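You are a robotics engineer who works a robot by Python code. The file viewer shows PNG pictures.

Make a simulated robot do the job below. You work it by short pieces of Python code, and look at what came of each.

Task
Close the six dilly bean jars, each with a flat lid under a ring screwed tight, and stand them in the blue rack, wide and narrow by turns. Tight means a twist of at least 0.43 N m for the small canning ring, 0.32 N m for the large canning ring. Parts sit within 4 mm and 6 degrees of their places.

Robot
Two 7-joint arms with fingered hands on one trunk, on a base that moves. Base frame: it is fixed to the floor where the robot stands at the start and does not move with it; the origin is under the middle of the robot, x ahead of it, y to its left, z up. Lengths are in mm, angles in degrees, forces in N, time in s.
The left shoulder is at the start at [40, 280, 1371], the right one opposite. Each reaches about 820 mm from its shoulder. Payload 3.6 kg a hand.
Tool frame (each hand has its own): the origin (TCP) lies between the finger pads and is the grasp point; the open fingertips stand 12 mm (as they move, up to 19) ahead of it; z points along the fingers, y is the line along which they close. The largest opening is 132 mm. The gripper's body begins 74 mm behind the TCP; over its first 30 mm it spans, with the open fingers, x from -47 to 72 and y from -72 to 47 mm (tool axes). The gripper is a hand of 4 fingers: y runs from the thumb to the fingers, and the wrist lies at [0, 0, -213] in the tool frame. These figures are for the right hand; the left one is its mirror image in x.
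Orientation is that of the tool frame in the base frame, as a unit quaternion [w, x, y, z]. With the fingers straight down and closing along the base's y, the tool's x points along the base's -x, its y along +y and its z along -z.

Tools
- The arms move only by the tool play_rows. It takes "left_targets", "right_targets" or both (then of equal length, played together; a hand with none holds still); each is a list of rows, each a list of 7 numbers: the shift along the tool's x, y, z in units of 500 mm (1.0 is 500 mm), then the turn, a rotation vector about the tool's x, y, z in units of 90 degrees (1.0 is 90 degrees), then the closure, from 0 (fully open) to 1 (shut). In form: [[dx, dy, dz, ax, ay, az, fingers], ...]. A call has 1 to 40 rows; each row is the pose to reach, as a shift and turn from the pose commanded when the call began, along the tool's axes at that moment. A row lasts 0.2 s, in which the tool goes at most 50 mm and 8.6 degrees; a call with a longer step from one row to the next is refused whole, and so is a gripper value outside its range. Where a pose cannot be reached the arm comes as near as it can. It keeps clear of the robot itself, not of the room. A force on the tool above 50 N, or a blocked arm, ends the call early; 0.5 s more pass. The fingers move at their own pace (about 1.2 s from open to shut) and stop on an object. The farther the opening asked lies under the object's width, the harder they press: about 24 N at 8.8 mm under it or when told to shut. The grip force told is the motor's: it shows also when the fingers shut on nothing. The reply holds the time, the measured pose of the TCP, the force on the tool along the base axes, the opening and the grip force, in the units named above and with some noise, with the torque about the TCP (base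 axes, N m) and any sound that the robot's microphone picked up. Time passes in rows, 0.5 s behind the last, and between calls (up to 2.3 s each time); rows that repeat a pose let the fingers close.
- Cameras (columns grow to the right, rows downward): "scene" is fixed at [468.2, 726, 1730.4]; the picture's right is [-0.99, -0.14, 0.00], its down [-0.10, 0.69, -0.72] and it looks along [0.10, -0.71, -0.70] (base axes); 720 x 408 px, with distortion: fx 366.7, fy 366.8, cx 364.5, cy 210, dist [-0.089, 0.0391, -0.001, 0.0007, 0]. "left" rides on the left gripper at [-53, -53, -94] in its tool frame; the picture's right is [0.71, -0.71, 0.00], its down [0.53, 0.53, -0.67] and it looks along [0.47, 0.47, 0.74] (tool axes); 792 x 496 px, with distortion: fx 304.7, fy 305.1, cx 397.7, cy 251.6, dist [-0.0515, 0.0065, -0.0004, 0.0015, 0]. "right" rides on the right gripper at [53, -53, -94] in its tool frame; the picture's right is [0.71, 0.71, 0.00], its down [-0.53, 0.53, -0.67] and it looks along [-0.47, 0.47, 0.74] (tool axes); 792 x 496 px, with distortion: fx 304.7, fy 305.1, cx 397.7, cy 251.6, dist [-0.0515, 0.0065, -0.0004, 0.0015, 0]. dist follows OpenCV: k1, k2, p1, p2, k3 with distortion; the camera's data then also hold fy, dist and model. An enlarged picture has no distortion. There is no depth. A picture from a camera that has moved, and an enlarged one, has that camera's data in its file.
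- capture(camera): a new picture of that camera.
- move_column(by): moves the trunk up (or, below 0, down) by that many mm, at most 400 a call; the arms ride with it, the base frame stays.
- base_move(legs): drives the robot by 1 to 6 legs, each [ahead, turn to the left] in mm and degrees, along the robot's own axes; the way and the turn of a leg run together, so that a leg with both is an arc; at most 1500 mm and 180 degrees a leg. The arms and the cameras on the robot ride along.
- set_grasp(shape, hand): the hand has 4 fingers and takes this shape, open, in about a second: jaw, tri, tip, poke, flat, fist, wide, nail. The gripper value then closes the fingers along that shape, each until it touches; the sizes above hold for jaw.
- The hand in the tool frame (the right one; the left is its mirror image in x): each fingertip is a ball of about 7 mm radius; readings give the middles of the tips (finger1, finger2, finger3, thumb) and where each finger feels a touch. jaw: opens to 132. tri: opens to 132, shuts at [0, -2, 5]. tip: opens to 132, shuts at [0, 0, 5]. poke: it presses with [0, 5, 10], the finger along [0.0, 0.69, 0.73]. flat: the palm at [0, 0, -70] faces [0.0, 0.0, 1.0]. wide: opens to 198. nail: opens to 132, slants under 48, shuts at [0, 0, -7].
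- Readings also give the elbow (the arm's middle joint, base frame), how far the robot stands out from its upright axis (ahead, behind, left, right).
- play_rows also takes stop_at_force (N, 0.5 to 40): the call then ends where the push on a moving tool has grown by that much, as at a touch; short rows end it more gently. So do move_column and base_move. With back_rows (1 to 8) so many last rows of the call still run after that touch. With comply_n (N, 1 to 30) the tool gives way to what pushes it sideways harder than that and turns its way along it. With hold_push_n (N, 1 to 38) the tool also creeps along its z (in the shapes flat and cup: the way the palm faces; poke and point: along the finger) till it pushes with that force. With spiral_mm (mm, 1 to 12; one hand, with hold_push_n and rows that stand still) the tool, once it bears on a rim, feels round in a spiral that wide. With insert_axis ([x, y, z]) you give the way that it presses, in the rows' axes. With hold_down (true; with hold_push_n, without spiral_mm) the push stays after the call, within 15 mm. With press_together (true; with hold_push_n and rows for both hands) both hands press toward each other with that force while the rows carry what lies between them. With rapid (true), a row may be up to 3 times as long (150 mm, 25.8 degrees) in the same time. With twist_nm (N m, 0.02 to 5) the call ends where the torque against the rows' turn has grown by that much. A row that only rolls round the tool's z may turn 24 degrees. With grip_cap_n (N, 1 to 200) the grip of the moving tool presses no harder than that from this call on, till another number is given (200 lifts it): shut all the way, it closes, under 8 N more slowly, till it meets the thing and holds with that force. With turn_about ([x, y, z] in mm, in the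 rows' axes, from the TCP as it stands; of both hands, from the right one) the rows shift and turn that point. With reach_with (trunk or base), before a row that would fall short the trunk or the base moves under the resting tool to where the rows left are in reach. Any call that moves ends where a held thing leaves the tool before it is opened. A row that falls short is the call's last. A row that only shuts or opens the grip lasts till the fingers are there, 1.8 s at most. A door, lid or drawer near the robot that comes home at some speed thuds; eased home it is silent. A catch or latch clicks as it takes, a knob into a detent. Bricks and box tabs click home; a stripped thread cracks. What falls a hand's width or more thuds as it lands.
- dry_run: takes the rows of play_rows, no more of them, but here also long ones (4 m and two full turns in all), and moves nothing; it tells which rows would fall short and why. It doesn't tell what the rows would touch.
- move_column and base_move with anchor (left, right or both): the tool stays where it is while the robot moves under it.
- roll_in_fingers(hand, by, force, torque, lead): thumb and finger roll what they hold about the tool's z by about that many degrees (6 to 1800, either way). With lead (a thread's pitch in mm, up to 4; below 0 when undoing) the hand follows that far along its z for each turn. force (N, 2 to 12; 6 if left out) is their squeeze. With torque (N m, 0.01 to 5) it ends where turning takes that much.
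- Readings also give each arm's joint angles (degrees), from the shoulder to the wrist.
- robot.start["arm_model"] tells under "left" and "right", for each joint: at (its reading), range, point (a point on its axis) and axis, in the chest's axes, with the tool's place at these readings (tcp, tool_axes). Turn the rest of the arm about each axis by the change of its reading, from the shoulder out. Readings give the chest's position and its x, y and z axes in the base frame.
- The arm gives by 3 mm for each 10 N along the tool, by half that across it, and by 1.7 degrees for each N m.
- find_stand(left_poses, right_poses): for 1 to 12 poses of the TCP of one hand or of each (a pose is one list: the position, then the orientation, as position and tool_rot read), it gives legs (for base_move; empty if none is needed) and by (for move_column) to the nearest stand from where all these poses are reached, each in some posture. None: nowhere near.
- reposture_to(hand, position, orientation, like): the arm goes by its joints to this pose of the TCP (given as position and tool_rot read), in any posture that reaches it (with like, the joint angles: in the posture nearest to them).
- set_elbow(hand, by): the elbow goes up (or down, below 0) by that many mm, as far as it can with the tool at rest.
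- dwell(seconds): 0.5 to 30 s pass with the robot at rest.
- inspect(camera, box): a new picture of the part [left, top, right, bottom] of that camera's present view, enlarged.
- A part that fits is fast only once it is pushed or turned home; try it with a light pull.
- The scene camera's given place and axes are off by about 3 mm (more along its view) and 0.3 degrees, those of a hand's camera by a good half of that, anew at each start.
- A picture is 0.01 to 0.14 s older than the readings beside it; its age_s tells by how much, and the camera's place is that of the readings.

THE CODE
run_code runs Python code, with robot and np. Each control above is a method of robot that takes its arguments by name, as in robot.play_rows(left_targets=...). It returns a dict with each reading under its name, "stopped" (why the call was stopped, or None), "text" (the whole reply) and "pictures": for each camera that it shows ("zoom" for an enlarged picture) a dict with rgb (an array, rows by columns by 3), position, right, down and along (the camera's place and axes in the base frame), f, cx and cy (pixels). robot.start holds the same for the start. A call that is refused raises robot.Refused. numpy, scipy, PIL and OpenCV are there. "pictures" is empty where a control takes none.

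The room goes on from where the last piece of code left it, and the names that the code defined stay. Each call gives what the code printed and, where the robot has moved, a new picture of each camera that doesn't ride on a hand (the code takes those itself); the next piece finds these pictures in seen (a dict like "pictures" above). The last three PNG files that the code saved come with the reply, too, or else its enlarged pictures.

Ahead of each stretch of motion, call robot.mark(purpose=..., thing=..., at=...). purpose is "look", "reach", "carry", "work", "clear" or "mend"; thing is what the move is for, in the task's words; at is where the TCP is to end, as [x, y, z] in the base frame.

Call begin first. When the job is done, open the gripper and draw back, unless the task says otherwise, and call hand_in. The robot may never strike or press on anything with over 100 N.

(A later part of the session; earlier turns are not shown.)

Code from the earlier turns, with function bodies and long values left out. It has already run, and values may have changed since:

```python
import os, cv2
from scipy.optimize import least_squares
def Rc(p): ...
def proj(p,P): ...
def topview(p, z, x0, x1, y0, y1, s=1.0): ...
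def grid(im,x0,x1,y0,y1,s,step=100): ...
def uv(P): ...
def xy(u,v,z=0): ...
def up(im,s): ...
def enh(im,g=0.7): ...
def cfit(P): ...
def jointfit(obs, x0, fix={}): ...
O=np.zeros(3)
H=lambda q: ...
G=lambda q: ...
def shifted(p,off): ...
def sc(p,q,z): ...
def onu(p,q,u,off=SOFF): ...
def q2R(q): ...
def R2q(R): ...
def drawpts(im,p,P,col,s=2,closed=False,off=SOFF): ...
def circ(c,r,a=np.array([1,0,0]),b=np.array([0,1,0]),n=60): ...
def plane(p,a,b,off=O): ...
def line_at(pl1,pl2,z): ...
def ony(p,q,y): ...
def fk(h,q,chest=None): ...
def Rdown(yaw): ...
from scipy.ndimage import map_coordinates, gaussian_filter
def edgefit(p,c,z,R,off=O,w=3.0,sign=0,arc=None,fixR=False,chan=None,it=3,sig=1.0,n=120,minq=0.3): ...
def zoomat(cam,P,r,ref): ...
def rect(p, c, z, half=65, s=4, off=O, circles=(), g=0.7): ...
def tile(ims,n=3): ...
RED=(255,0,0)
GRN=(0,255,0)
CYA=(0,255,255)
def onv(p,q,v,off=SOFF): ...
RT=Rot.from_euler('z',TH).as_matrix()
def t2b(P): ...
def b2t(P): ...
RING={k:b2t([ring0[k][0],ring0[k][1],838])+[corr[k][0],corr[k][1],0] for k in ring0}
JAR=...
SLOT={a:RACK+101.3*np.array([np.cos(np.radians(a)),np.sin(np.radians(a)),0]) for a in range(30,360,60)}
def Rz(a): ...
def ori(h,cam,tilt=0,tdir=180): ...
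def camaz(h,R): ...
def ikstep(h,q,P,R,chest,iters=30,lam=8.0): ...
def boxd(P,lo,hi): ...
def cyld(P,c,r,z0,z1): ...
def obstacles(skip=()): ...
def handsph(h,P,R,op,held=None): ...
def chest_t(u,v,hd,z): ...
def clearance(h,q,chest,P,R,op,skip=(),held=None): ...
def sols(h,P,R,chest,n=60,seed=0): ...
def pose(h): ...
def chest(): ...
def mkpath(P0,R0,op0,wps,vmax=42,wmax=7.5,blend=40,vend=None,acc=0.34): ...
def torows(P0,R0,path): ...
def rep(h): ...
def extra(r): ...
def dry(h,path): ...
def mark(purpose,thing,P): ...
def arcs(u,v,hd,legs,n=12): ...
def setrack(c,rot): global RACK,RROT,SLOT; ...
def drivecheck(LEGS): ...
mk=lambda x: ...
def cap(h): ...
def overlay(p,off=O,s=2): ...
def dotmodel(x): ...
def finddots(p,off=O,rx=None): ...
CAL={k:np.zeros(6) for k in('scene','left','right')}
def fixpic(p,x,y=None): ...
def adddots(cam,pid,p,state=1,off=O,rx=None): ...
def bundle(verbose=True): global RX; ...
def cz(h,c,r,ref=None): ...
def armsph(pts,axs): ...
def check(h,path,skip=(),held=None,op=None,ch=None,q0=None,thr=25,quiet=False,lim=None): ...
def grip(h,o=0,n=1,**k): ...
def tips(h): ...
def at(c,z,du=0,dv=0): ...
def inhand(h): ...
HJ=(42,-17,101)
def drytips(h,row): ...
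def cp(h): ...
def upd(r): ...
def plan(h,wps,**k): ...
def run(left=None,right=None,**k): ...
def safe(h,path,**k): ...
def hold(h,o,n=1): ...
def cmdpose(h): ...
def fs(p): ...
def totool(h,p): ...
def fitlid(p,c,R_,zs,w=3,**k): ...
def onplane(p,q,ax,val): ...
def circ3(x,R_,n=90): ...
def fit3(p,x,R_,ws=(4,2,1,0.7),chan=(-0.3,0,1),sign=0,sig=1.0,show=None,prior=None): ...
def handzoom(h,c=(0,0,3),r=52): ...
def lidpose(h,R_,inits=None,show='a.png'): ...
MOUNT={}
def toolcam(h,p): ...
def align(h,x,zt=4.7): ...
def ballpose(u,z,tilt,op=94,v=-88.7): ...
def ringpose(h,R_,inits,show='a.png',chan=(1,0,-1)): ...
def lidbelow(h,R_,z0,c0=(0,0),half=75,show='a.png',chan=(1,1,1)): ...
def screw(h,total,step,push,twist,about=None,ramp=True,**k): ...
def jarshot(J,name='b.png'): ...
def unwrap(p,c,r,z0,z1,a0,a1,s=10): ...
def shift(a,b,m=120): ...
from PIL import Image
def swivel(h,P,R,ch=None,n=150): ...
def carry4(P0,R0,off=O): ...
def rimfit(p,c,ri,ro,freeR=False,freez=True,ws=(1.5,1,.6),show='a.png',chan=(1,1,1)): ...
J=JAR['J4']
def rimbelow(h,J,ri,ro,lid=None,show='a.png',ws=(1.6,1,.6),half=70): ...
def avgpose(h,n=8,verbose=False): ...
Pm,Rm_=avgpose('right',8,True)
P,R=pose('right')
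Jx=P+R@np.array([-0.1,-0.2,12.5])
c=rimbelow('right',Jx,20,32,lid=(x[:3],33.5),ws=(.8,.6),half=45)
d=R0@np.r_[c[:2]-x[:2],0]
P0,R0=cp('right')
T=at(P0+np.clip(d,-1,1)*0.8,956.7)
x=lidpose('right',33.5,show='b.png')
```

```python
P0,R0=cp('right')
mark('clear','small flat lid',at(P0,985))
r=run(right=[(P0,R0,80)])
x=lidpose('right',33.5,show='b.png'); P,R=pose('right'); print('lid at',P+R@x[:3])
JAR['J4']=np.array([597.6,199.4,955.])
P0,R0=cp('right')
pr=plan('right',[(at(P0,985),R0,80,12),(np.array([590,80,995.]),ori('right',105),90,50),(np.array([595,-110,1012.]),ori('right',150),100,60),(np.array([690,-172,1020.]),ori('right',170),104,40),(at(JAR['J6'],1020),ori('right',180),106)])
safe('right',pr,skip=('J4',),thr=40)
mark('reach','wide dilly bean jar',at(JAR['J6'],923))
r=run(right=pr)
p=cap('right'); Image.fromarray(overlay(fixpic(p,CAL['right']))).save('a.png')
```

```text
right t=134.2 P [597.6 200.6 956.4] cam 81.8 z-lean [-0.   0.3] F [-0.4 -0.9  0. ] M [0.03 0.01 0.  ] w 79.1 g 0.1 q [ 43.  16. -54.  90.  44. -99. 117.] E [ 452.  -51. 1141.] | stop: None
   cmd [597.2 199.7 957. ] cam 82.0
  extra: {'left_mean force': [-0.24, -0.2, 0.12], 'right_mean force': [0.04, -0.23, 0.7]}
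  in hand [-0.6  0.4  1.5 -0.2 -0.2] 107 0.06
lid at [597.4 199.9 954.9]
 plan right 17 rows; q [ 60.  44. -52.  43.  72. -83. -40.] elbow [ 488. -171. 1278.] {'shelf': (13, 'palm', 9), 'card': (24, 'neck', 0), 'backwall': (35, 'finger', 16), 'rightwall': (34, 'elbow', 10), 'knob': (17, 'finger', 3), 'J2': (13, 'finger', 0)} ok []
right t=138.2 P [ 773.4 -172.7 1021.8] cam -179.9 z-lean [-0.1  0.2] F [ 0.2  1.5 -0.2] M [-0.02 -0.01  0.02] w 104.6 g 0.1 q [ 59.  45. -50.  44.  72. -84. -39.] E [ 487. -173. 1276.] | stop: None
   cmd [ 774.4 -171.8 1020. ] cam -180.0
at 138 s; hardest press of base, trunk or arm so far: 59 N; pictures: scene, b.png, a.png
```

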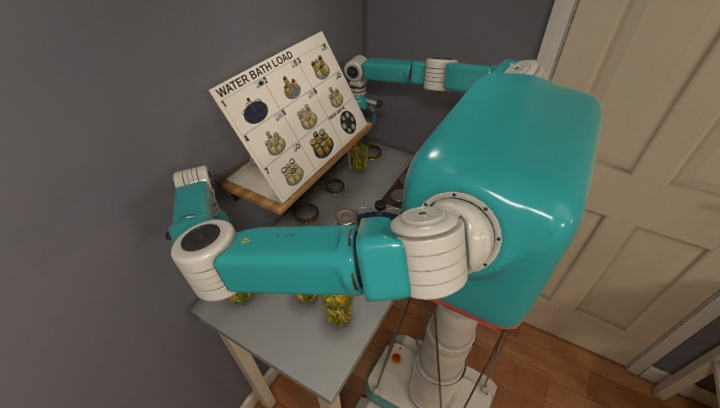

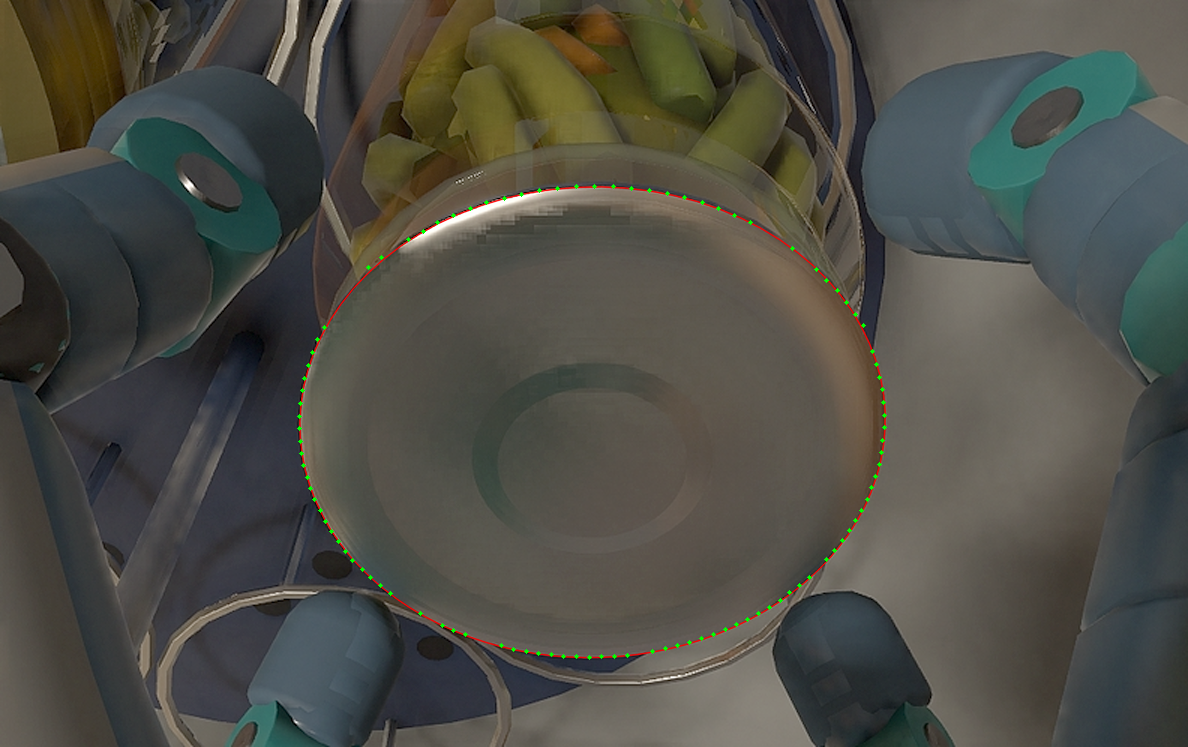

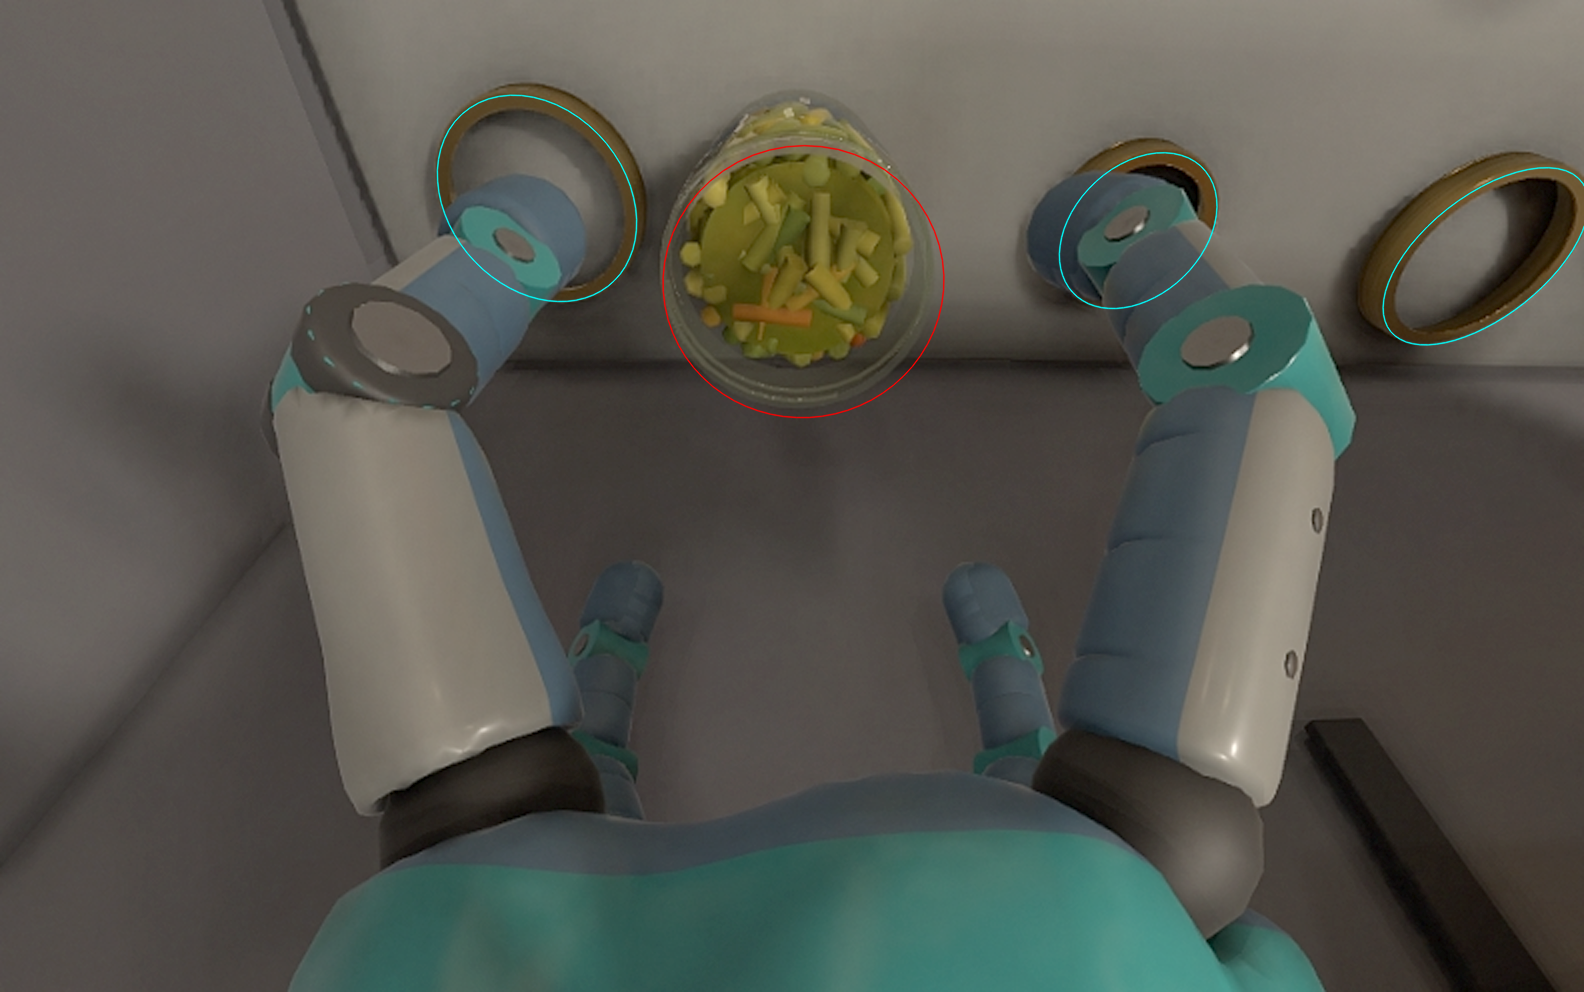

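```python
r=upd(robot.move_column(by=-55)); rep('left'); rep('right'); print(chest()[0],cp('left')[0],cp('right')[0])
pz=cz('right',JAR['J6'],55); x6=rimfit(pz,JAR['J6']+[-2.5,-1,-1],37,40,freez=True,ws=(2.5,1.5,1,.6),show='a.png')
pz=cz('left',JAR['J1'],44); x1=rimfit(pz,JAR['J1'],29,32,freez=True,ws=(1.5,1,.6),show='b.png')
```

```text
left t=139.4 P [764.8 514.8 975.4] cam 65.9 z-lean [-0.  -0.4] F [ 0.1 -0.9 -0.6] M [ 0.02 -0.   -0.01] w 86.3 g 0.1 q [ 70.  41. -74.  65. -96.  78.  59.] E [ 526.  667. 1252.] | stop: None
right t=139.4 P [ 774.5 -172.4  966.9] cam 180.0 z-lean [-0.1  0.2] F [ 0.4  0.5 -0.1] M [-0.01  0.01 -0.02] w 104.6 g 0.1 q [ 55.  39. -30.  43.  54. -90. -43.] E [ 484. -158. 1196.] | stop: None
[ 199.2  267.5 1299.8] [765.6 514.8 974.9] [ 774.4 -171.8  965. ]
  rim [ 770.7 -172.1  938.9   37.    40. ] 169
  rim [766.5 515.8 947.2  29.   32. ] 181
at 139 s; hardest press of base, trunk or arm so far: 59 N; pictures: scene, a.png, b.png
```

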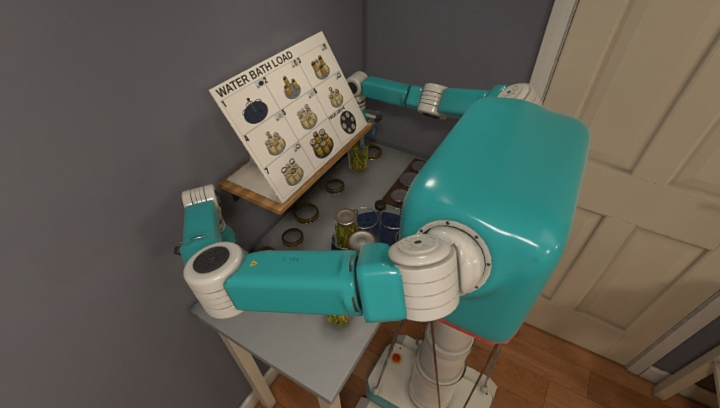

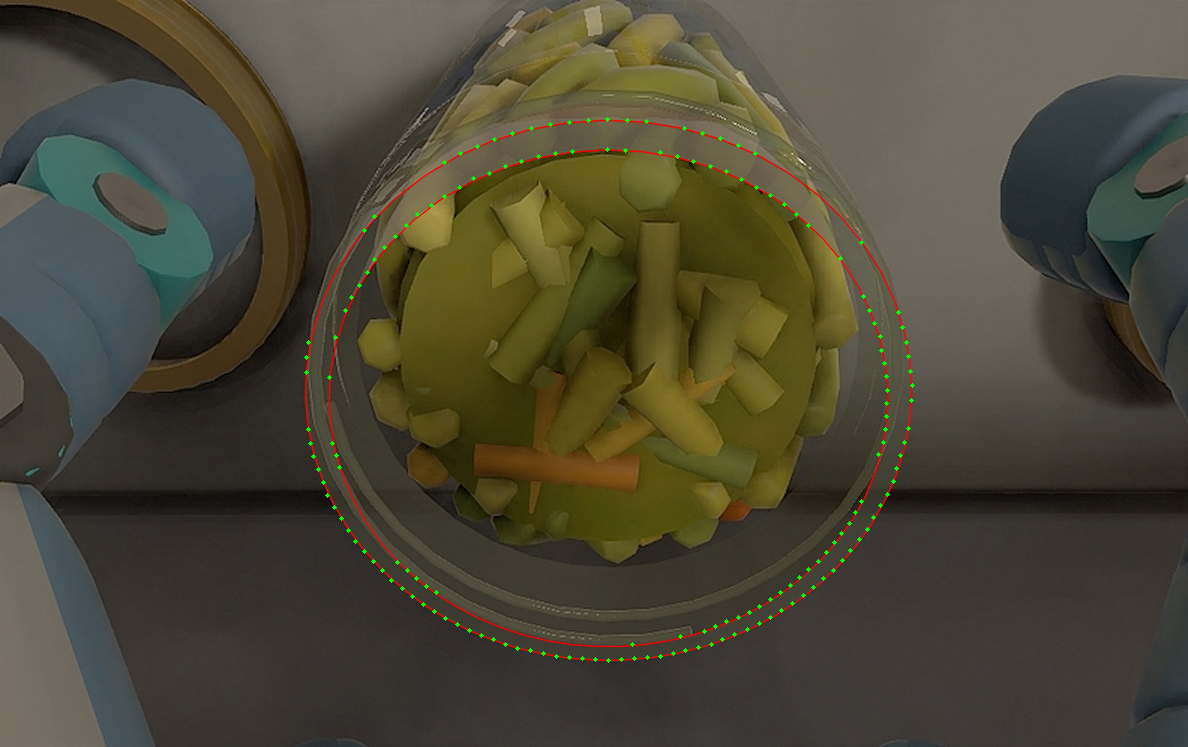

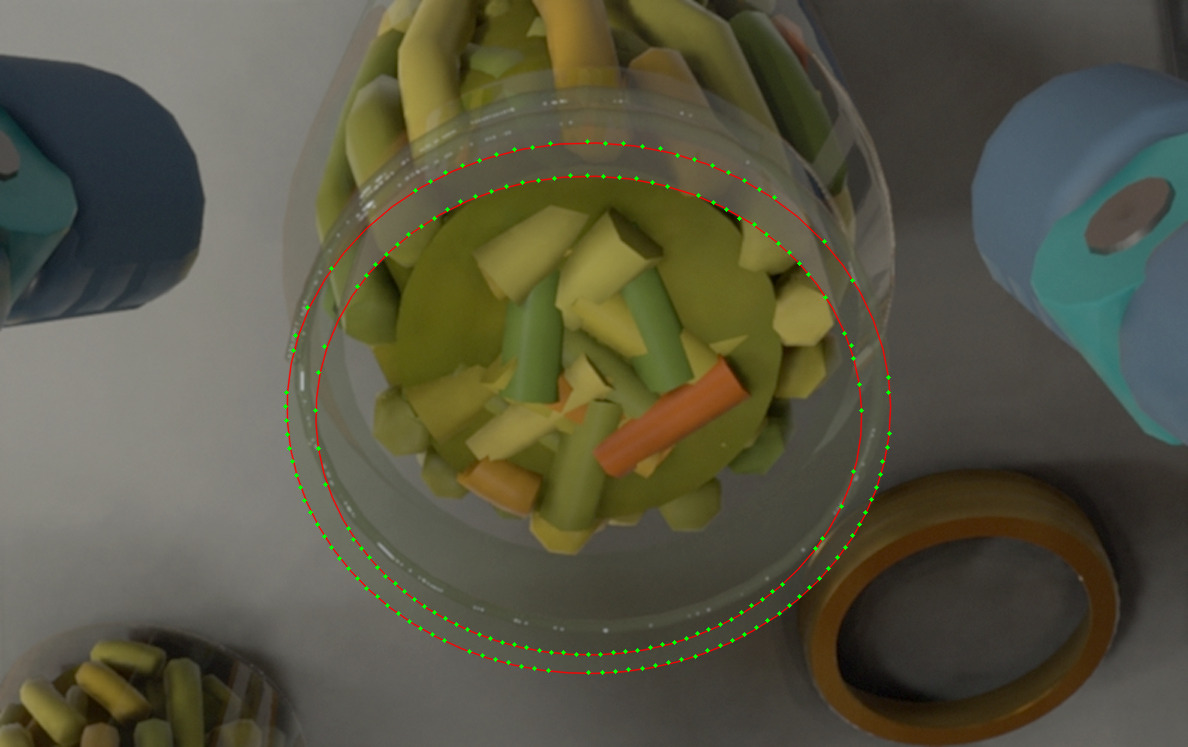

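```python
JAR['J6']=np.array([770.8,-172.1,939.]); JAR['J1']=np.array([766.5,515.7,947.2]); JAR['J5'][2]=939
pz=cz('right',RING['r6'],55); x=rimfit(pz,RING['r6']+[-2,0,0],37.3,42.8,freez=True,freeR=False,ws=(3,2,1,.6),show='a.png',chan=(1,0,-1))
pz=cz('left',RING['r1'],48); x=rimfit(pz,RING['r1'],29.3,34.8,freez=False,freeR=True,ws=(3,2,1,.6),show='b.png',chan=(1,0,-1))
P0,R0=cp('right'); G6=at(JAR['J6'],923); pr=plan('right',[(at(G6,950),R0,104,10),(G6,R0,102)],vmax=20)
q=check('right',pr,skip=('J6',),thr=40); S=SLOT[330]
pc=mkpath(G6,R0,0,[(at(G6,965,-5,0),R0,0,20),(np.array([690,-165,985.]),R0,0,40),(np.array([598,-125,988.]),R0,0,50),(np.array([592,0,988.]),R0,0,30),(at(S,985),R0,0)],vmax=36,acc=0.25)
q2=check('right',pc,skip=('J6','table'),held=HJ,op=80,q0=q,thr=45)
check('right',[(at(S,928),R0,96)],skip=('J6','table'),q0=q2,thr=40)
```

```text
rim [ 775.3 -283.9  835.6   37.3   42.8] 111
  rim [796.4 372.2 835.6  28.7  34.7] 164
 plan right 5 rows; q [ 54.  36. -31.  35.  52. -84. -46.] elbow [ 487. -143. 1185.] {'backwall': (37, 'finger', 0)} ok []
 plan right 15 rows; q [  39.   28.  -38.  108.   50. -114.   14.] elbow [ 436. -122. 1098.] {'shelf': (25, 'palm', 8), 'card': (32, 'neck', 13), 'knob': (28, 'finger', 14), 'rack': (12, 'held', 13), 'J4': (22, 'held', 14), 'r6': (28, 'held', 0)} ok []
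 plan right 1 rows; q [  35.   27.  -42.  103.   45. -106.   11.] elbow [ 418. -123. 1082.] {'shelf': (17, 'wrist', 0), 'card': (23, 'wrist', 0), 'knob': (25, 'cam', 0), 'J4': (24, 'finger', 0)} ok []
at 139 s; hardest press of base, trunk or arm so far: 59 N; pictures: a.png, b.png
```

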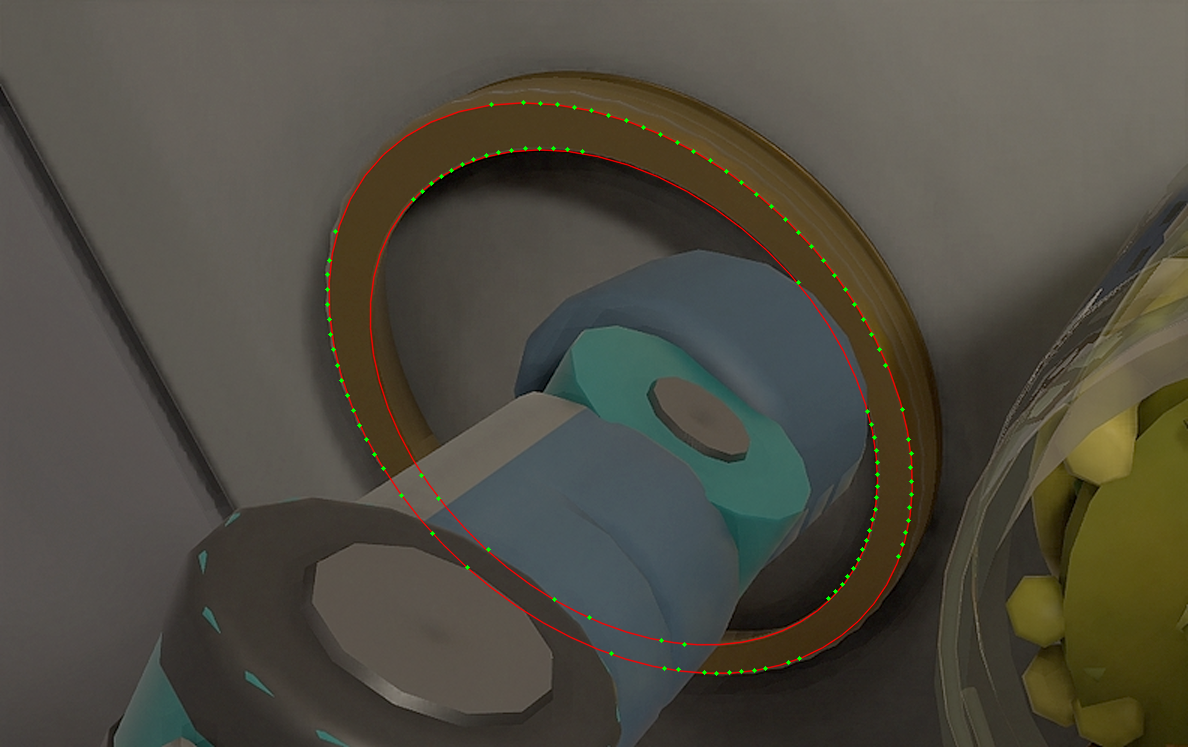

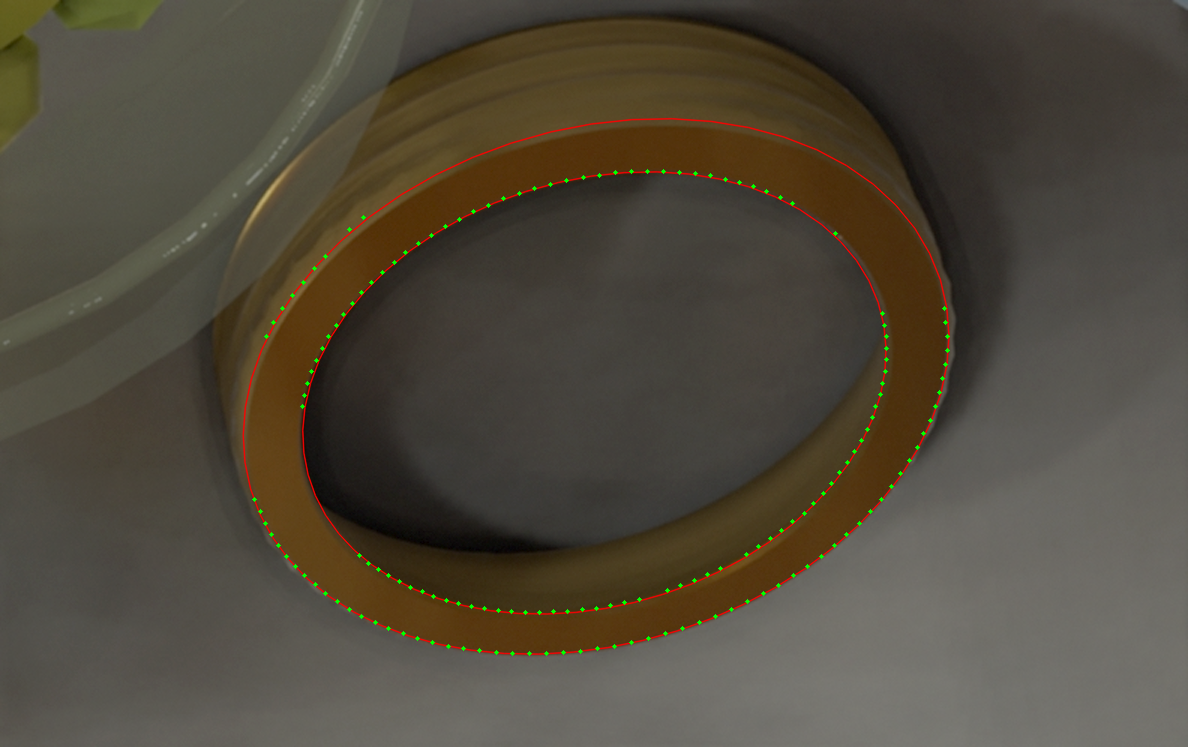

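```python
RING['r6']=np.array([775.3,-283.9,835.6]); RING['r1']=np.array([796.4,372.2,835.6])
safe('right',pr,skip=('J6',))
mark('reach','wide dilly bean jar',G6)
run(right=pr); r=grip('right',grip_cap_n=200)
```

```text
plan right 5 rows; q [ 54.  36. -31.  35.  52. -84. -46.] elbow [ 487. -143. 1185.] {} ok []
right t=140.9 P [ 770.7 -172.2  921.8] cam 180.0 z-lean [-0.1  0.2] F [-0.2  0.1 -0.2] M [ 0.   -0.01  0.  ] w 101.8 g 0.0 q [ 54.  36. -30.  38.  52. -85. -46.] E [ 485. -152. 1185.] | stop: None
   cmd [ 770.9 -171.9  923. ] cam -180.0
right t=142.9 P [ 770.5 -172.1  921.8] cam 180.0 z-lean [-0.1  0.2] F [-1. -1.  1.] M [-0.02  0.02  0.05] w 73.3 g 23.9 q [ 54.  36. -30.  38.  52. -85. -45.] E [ 485. -152. 1185.] | stop: None
  extra: {'left_mean force': [-0.04, -0.18, -0.02], 'right_mean force': [-0.02, 0.05, 0.47], 'right_touch': [[38.4, 0.6, 6.0], [0.2, 40.9, 6.0], [-43.0, -0.2, 6.4], [-0.6, -40.0, 6.2]]}
  tips [[40.8, 0.0, 5.1], [-0.2, 44.9, 4.7], [-45.2, 0.0, 5.2], [0.4, -43.4, 4.6]] centre [-2.2  0.7] R-7 36.6 world [ 772.6 -173.1  921.8]
at 143 s; hardest press of base, trunk or arm so far: 59 N; pictures: scene
```

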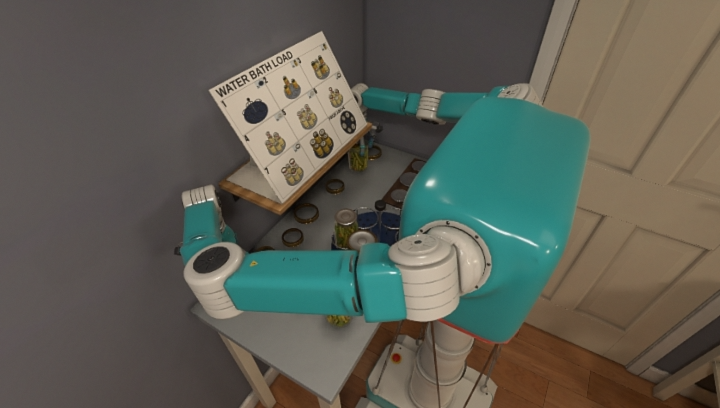

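```python
P0,R0=cp('right'); ih=inhand('right')
pc=plan('right',[(at(P0,965,-5,0),R0,0,20),(np.array([690,-165,985.]),R0,0,40),(np.array([598,-125,988.]),R0,0,50),(np.array([592,0,988.]),R0,0,30),(at(S,984)-R0@ih*0.7,R0,0)],vmax=36,acc=0.25)
safe('right',pc,skip=('J6','table'),held=HJ,op=80)
mark('carry','wide dilly bean jar',at(S,928))
r=run(right=pc); C=tips('right')
p=fixpic(cap('right'),CAL['right']); P,R=pose('right')
im=enh(up(p['rgb'],2))
for c,r_,col in ((at(S,860.5),47.5,RED),(at(C,C[2]-101),37,GRN),(at(C,C[2]+16),37,GRN),(at(JAR['J4'],955),33.5,CYA),(at(SLOT[270],860.5),47.5,RED)): drawpts(im,p,circ(t2b(c),r_),col,2,True,O)
Image.fromarray(im).save('a.png'); print(adddots('right','r_s330',cap('right'),1))
```

```text
plan right 15 rows; q [  39.   28.  -39.  108.   50. -114.   14.] elbow [ 436. -122. 1098.] {'rack': (11, 'held', 13), 'J4': (21, 'held', 14)} ok []
right t=147.1 P [595.3  99.1 981.9] cam 180.0 z-lean [-0.1  0.2] F [-0.6  0.6 -7.5] M [-0.02  0.02 -0.01] w 73.2 g 24.6 q [  49.   38.  -53.  109.   63. -101.   24.] E [ 463. -156. 1156.] | stop: None
   cmd [593.2 100.1 984. ] cam 180.0
  extra: {'right_touch': [[38.5, -0.2, 5.8], [0.4, 41.7, 6.5], [-43.1, 0.1, 5.9], [0.6, -38.5, 4.9]]}
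  tips [[40.8, 0.0, 5.1], [-0.2, 44.9, 4.7], [-45.2, 0.0, 5.2], [0.4, -43.4, 4.6]] centre [-2.2  0.7] R-7 36.6 world [597.4  98.1 981.9]
0
at 147 s; hardest press of base, trunk or arm so far: 59 N; pictures: scene, a.png
```

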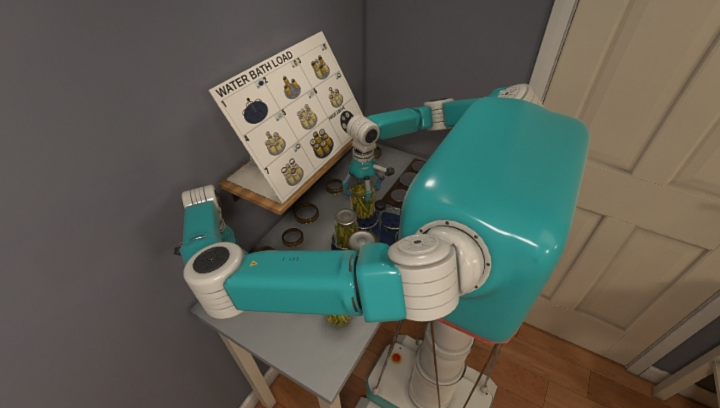

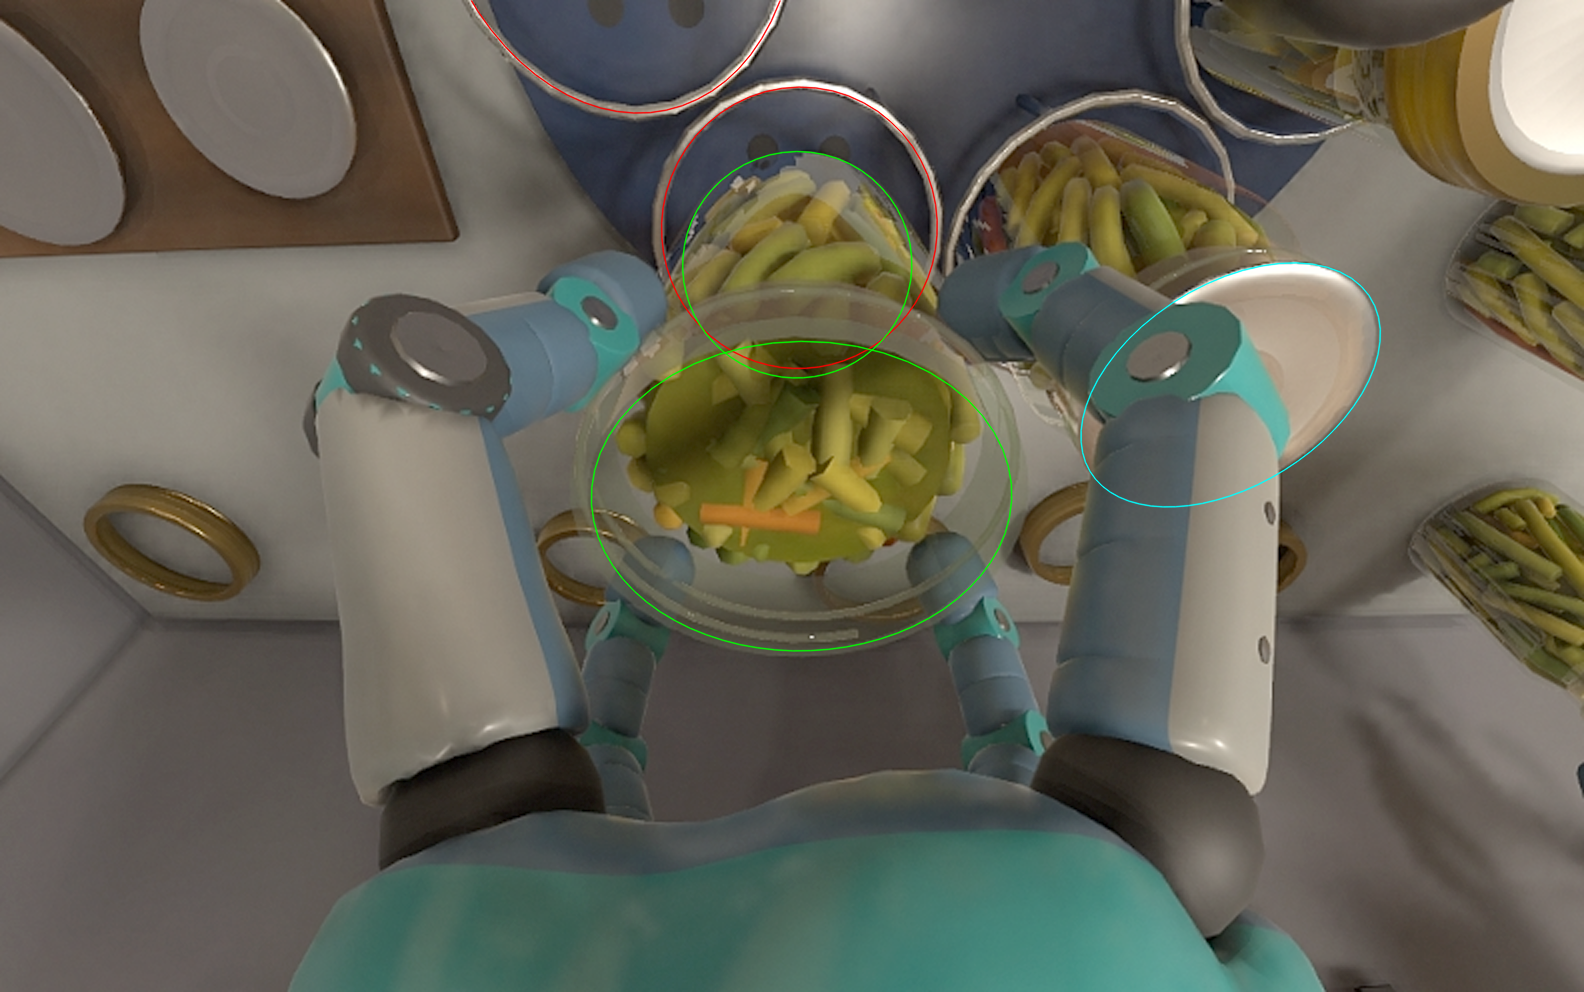

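```python
def loopfit(p,c,r0=48.4,z=860.5,show='b.png',freeR=False):
    """bright wire ridge of a rack loop"""
    g=gaussian_filter(p['rgb'].astype(float).min(2),1.5); x=np.array([c[0],c[1],r0]); n=120; t=np.linspace(0,2*np.pi,n,endpoint=False); d=np.c_[np.cos(t),np.sin(t),0*t]
    for w in (3.5,1.5):
        rs=np.arange(-w,w+.01,.05); val=lambda o:map_coordinates(g,proj(p,t2b((at(x,z)+d[:,None]*(x[2]+rs+o)[None,:,None]).reshape(-1,3)))[:,::-1].T,order=1,mode='nearest').reshape(n,-1)
        s_=(val(-.8)+val(.8))/2-np.maximum(val(-2.4),val(2.4)); j=s_.argmax(1); ok=(s_.max(1)>0.3*np.percentile(s_.max(1),85))&(j>0)&(j<len(rs)-1)
        E=(at(x,z)+d*(x[2]+rs[j])[:,None])[ok]
        s=least_squares(lambda y:np.r_[np.linalg.norm(E[:,:2]-y[:2],axis=1)-y[2],(y[2]-r0)*(0.01 if freeR else 30)],x,loss='soft_l1',f_scale=0.25); x=s.x
    im=enh(up(p['rgb'],1.5)); drawpts(im,p,circ(t2b(at(x,z)),x[2]),RED,1.5,True,O)
    for e in proj(p,t2b(E)): cv2.circle(im,(int(e[0]*1.5),int(e[1]*1.5)),2,GRN,-1)
    Image.fromarray(im).save(show); print('  loop',x,len(E)); return x
pz=cz('right',at(C,C[2]+16),55); xr=rimfit(pz,at(C,C[2]+16,-1,0),37,40,ws=(2,1.5,1,.6))
pz=cz('right',at(S,860.5),62); xl=loopfit(pz,S,freeR=True); xl=loopfit(pz,S)
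```

```text
rim [596.8  97.9 997.9  37.   40. ] 184
  loop [594.2  98.7  48. ] 59
  loop [594.8  98.7  48.4] 59
at 147 s; hardest press of base, trunk or arm so far: 59 N; pictures: a.png, b.png
```

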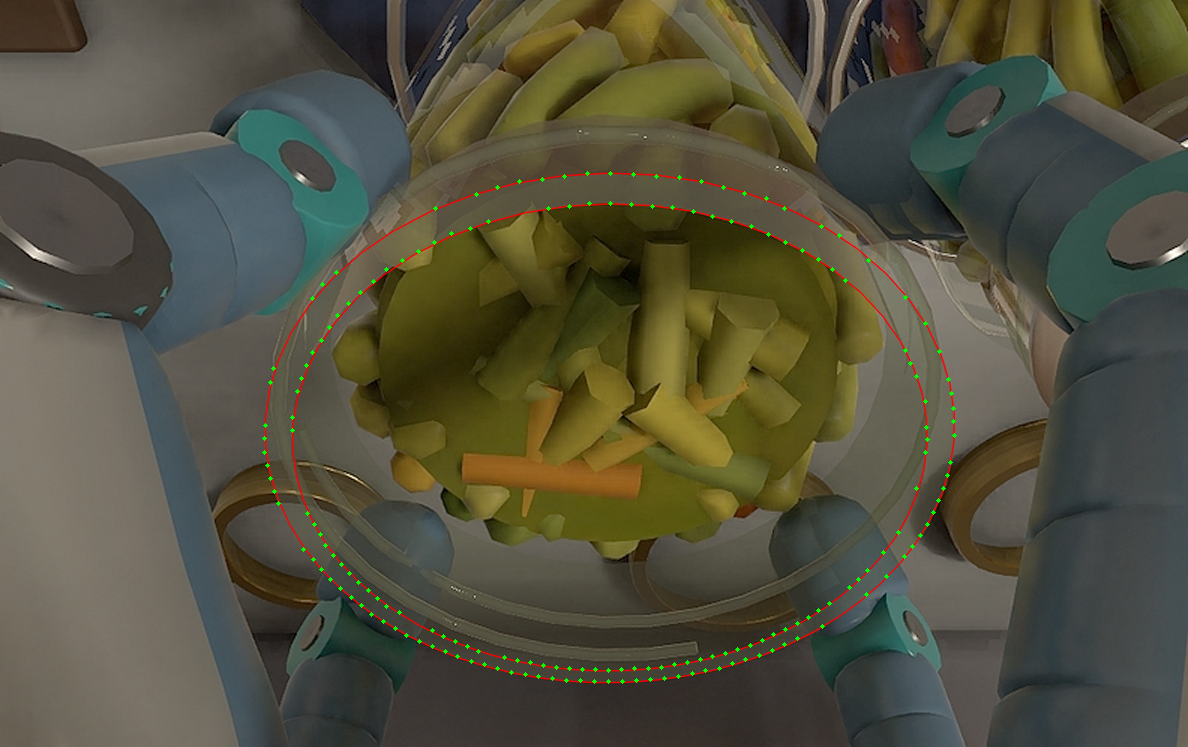

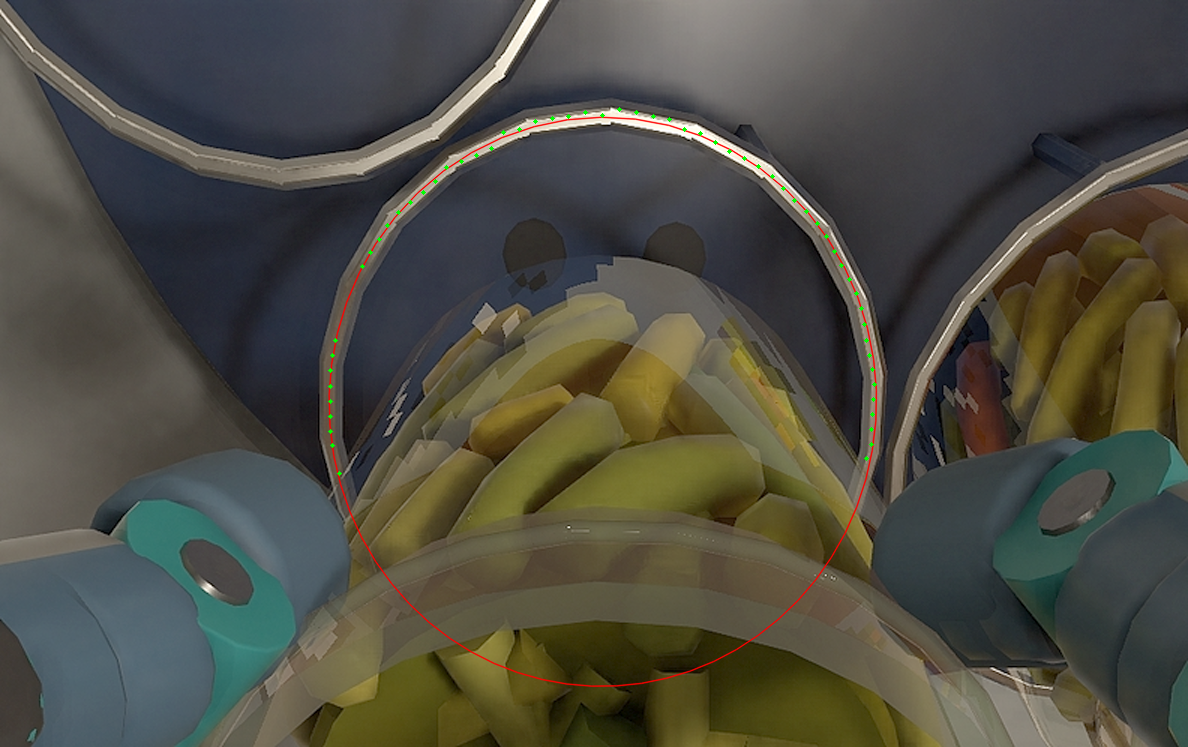

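```python
P0,R0=cp('right'); T=at(P0,928,-1.6,-0.2)
pr=plan('right',[(at(T,970),R0,0,10),(T,R0,0)],vmax=16,acc=0.22)
safe('right',pr,skip=('J6','table','rack'),held=HJ,op=80)
r=run(right=pr); C=tips('right'); print(C-S)
pz=cz('right',at(C,C[2]+16),55); xr=rimfit(pz,at(C,C[2]+16,-.6,0),37,40,ws=(2,1.5,1,.6))
pz=cz('right',at(S,860.5),62); xl=loopfit(pz,S,r0=48.2)
```

```text
plan right 7 rows; q [ 45.  36. -57. 105.  57. -94.  21.] elbow [ 452. -154. 1134.] {'shelf': (18, 'wrist', 6), 'knob': (22, 'finger', 3), 'J4': (21, 'held', 0)} ok []
right t=149.0 P [590.4  99.7 930.9] cam 180.0 z-lean [0.  0.2] F [0.4 0.1 1.1] M [-0.04  0.   -0.01] w 73.2 g 24.1 q [ 45.  36. -57. 105.  57. -95.  21.] E [ 453. -152. 1133.] | stop: None
   cmd [591.5  99.7 928. ] cam -180.0
  extra: {'right_touch': [[37.9, -0.4, 5.9], [-0.9, 40.8, 5.8], [-42.5, 0.2, 6.1], [0.1, -38.8, 4.9]]}
  tips [[40.8, 0.0, 5.1], [-0.2, 44.9, 4.7], [-45.2, 0.0, 5.2], [0.4, -43.4, 4.6]] centre [-2.2  0.7] R-7 36.6 world [592.4  98.7 930.9]
[ -2.1  -0.4 104.4]
  rim [592.6 100.4 947.1  37.   40. ] 177
  loop [593.9  99.2  48.2] 46
at 149 s; hardest press of base, trunk or arm so far: 59 N; pictures: scene, a.png, b.png
```

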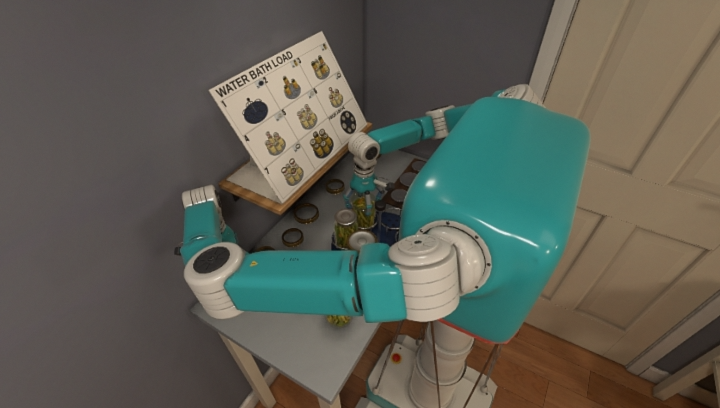

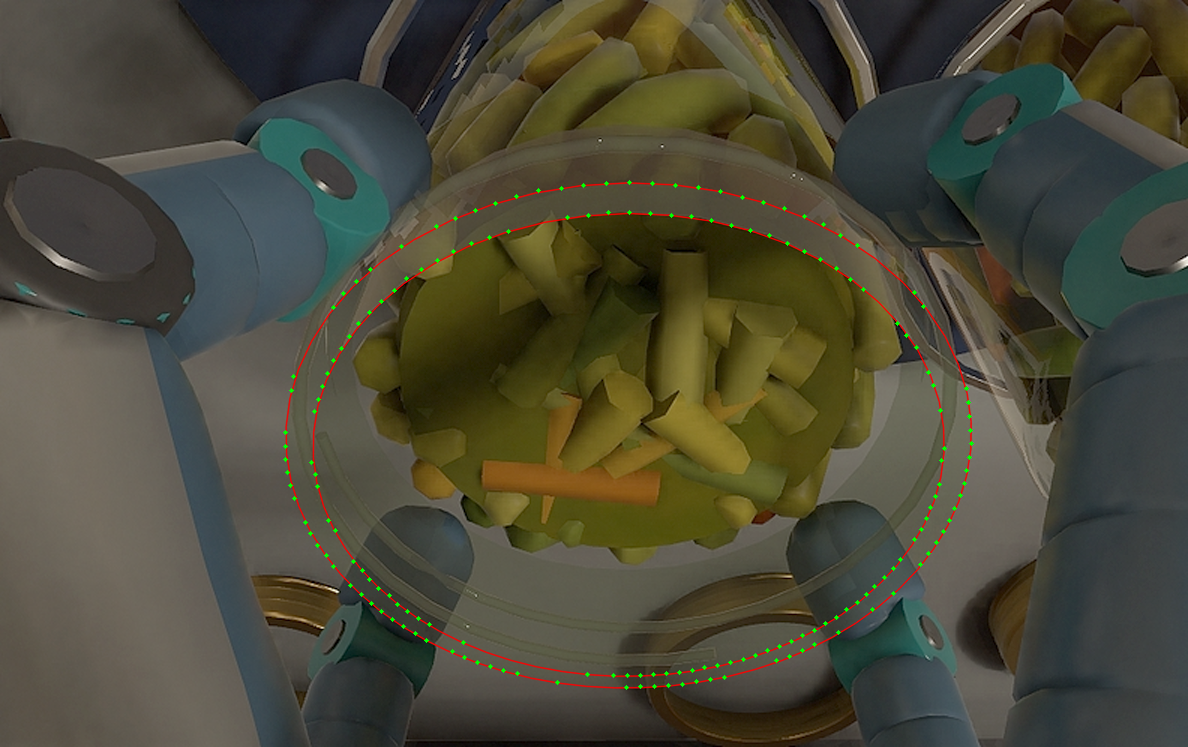

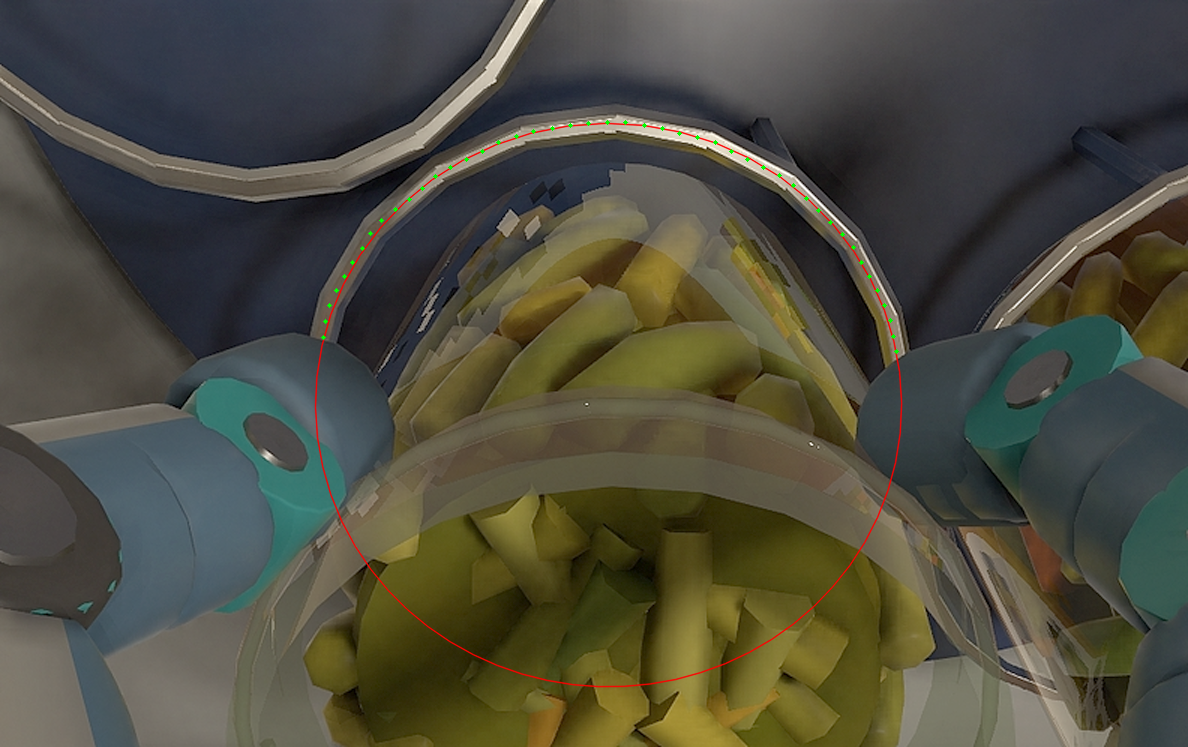

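```python
P0,R0=cp('right')
mark('clear','wide dilly bean jar',at(P0,975))
r=run(right=[(P0,R0,98)])
pz=cz('right',at(C,946.5),55); xr=rimfit(pz,at(xr,946),37,40,ws=(2,1.5,1,.6))
pz=cz('right',at(S,860.5),62); xl=loopfit(pz,S,r0=48.2); print(xr[:2]-xl[:2],xr[:2]-S[:2])
```

```text
right t=151.7 P [589.9  99.8 930.7] cam 180.0 z-lean [-0.1  0.2] F [ 0.8 -0.2  0. ] M [ 0.02 -0.05 -0.03] w 98.0 g 0.1 q [ 45.  36. -57. 105.  57. -95.  21.] E [ 453. -152. 1133.] | stop: None
   cmd [591.5  99.8 928. ] cam -180.0
  extra: {'left_mean force': [-0.21, 0.02, 0.0], 'right_mean force': [0.37, -0.65, -1.06]}
  rim [592.6 100.5 947.2  37.   40. ] 173
  loop [594.   99.2  48.2] 61
[-1.4  1.3] [-2.   1.5]
at 152 s; hardest press of base, trunk or arm so far: 59 N; pictures: scene, a.png, b.png
```

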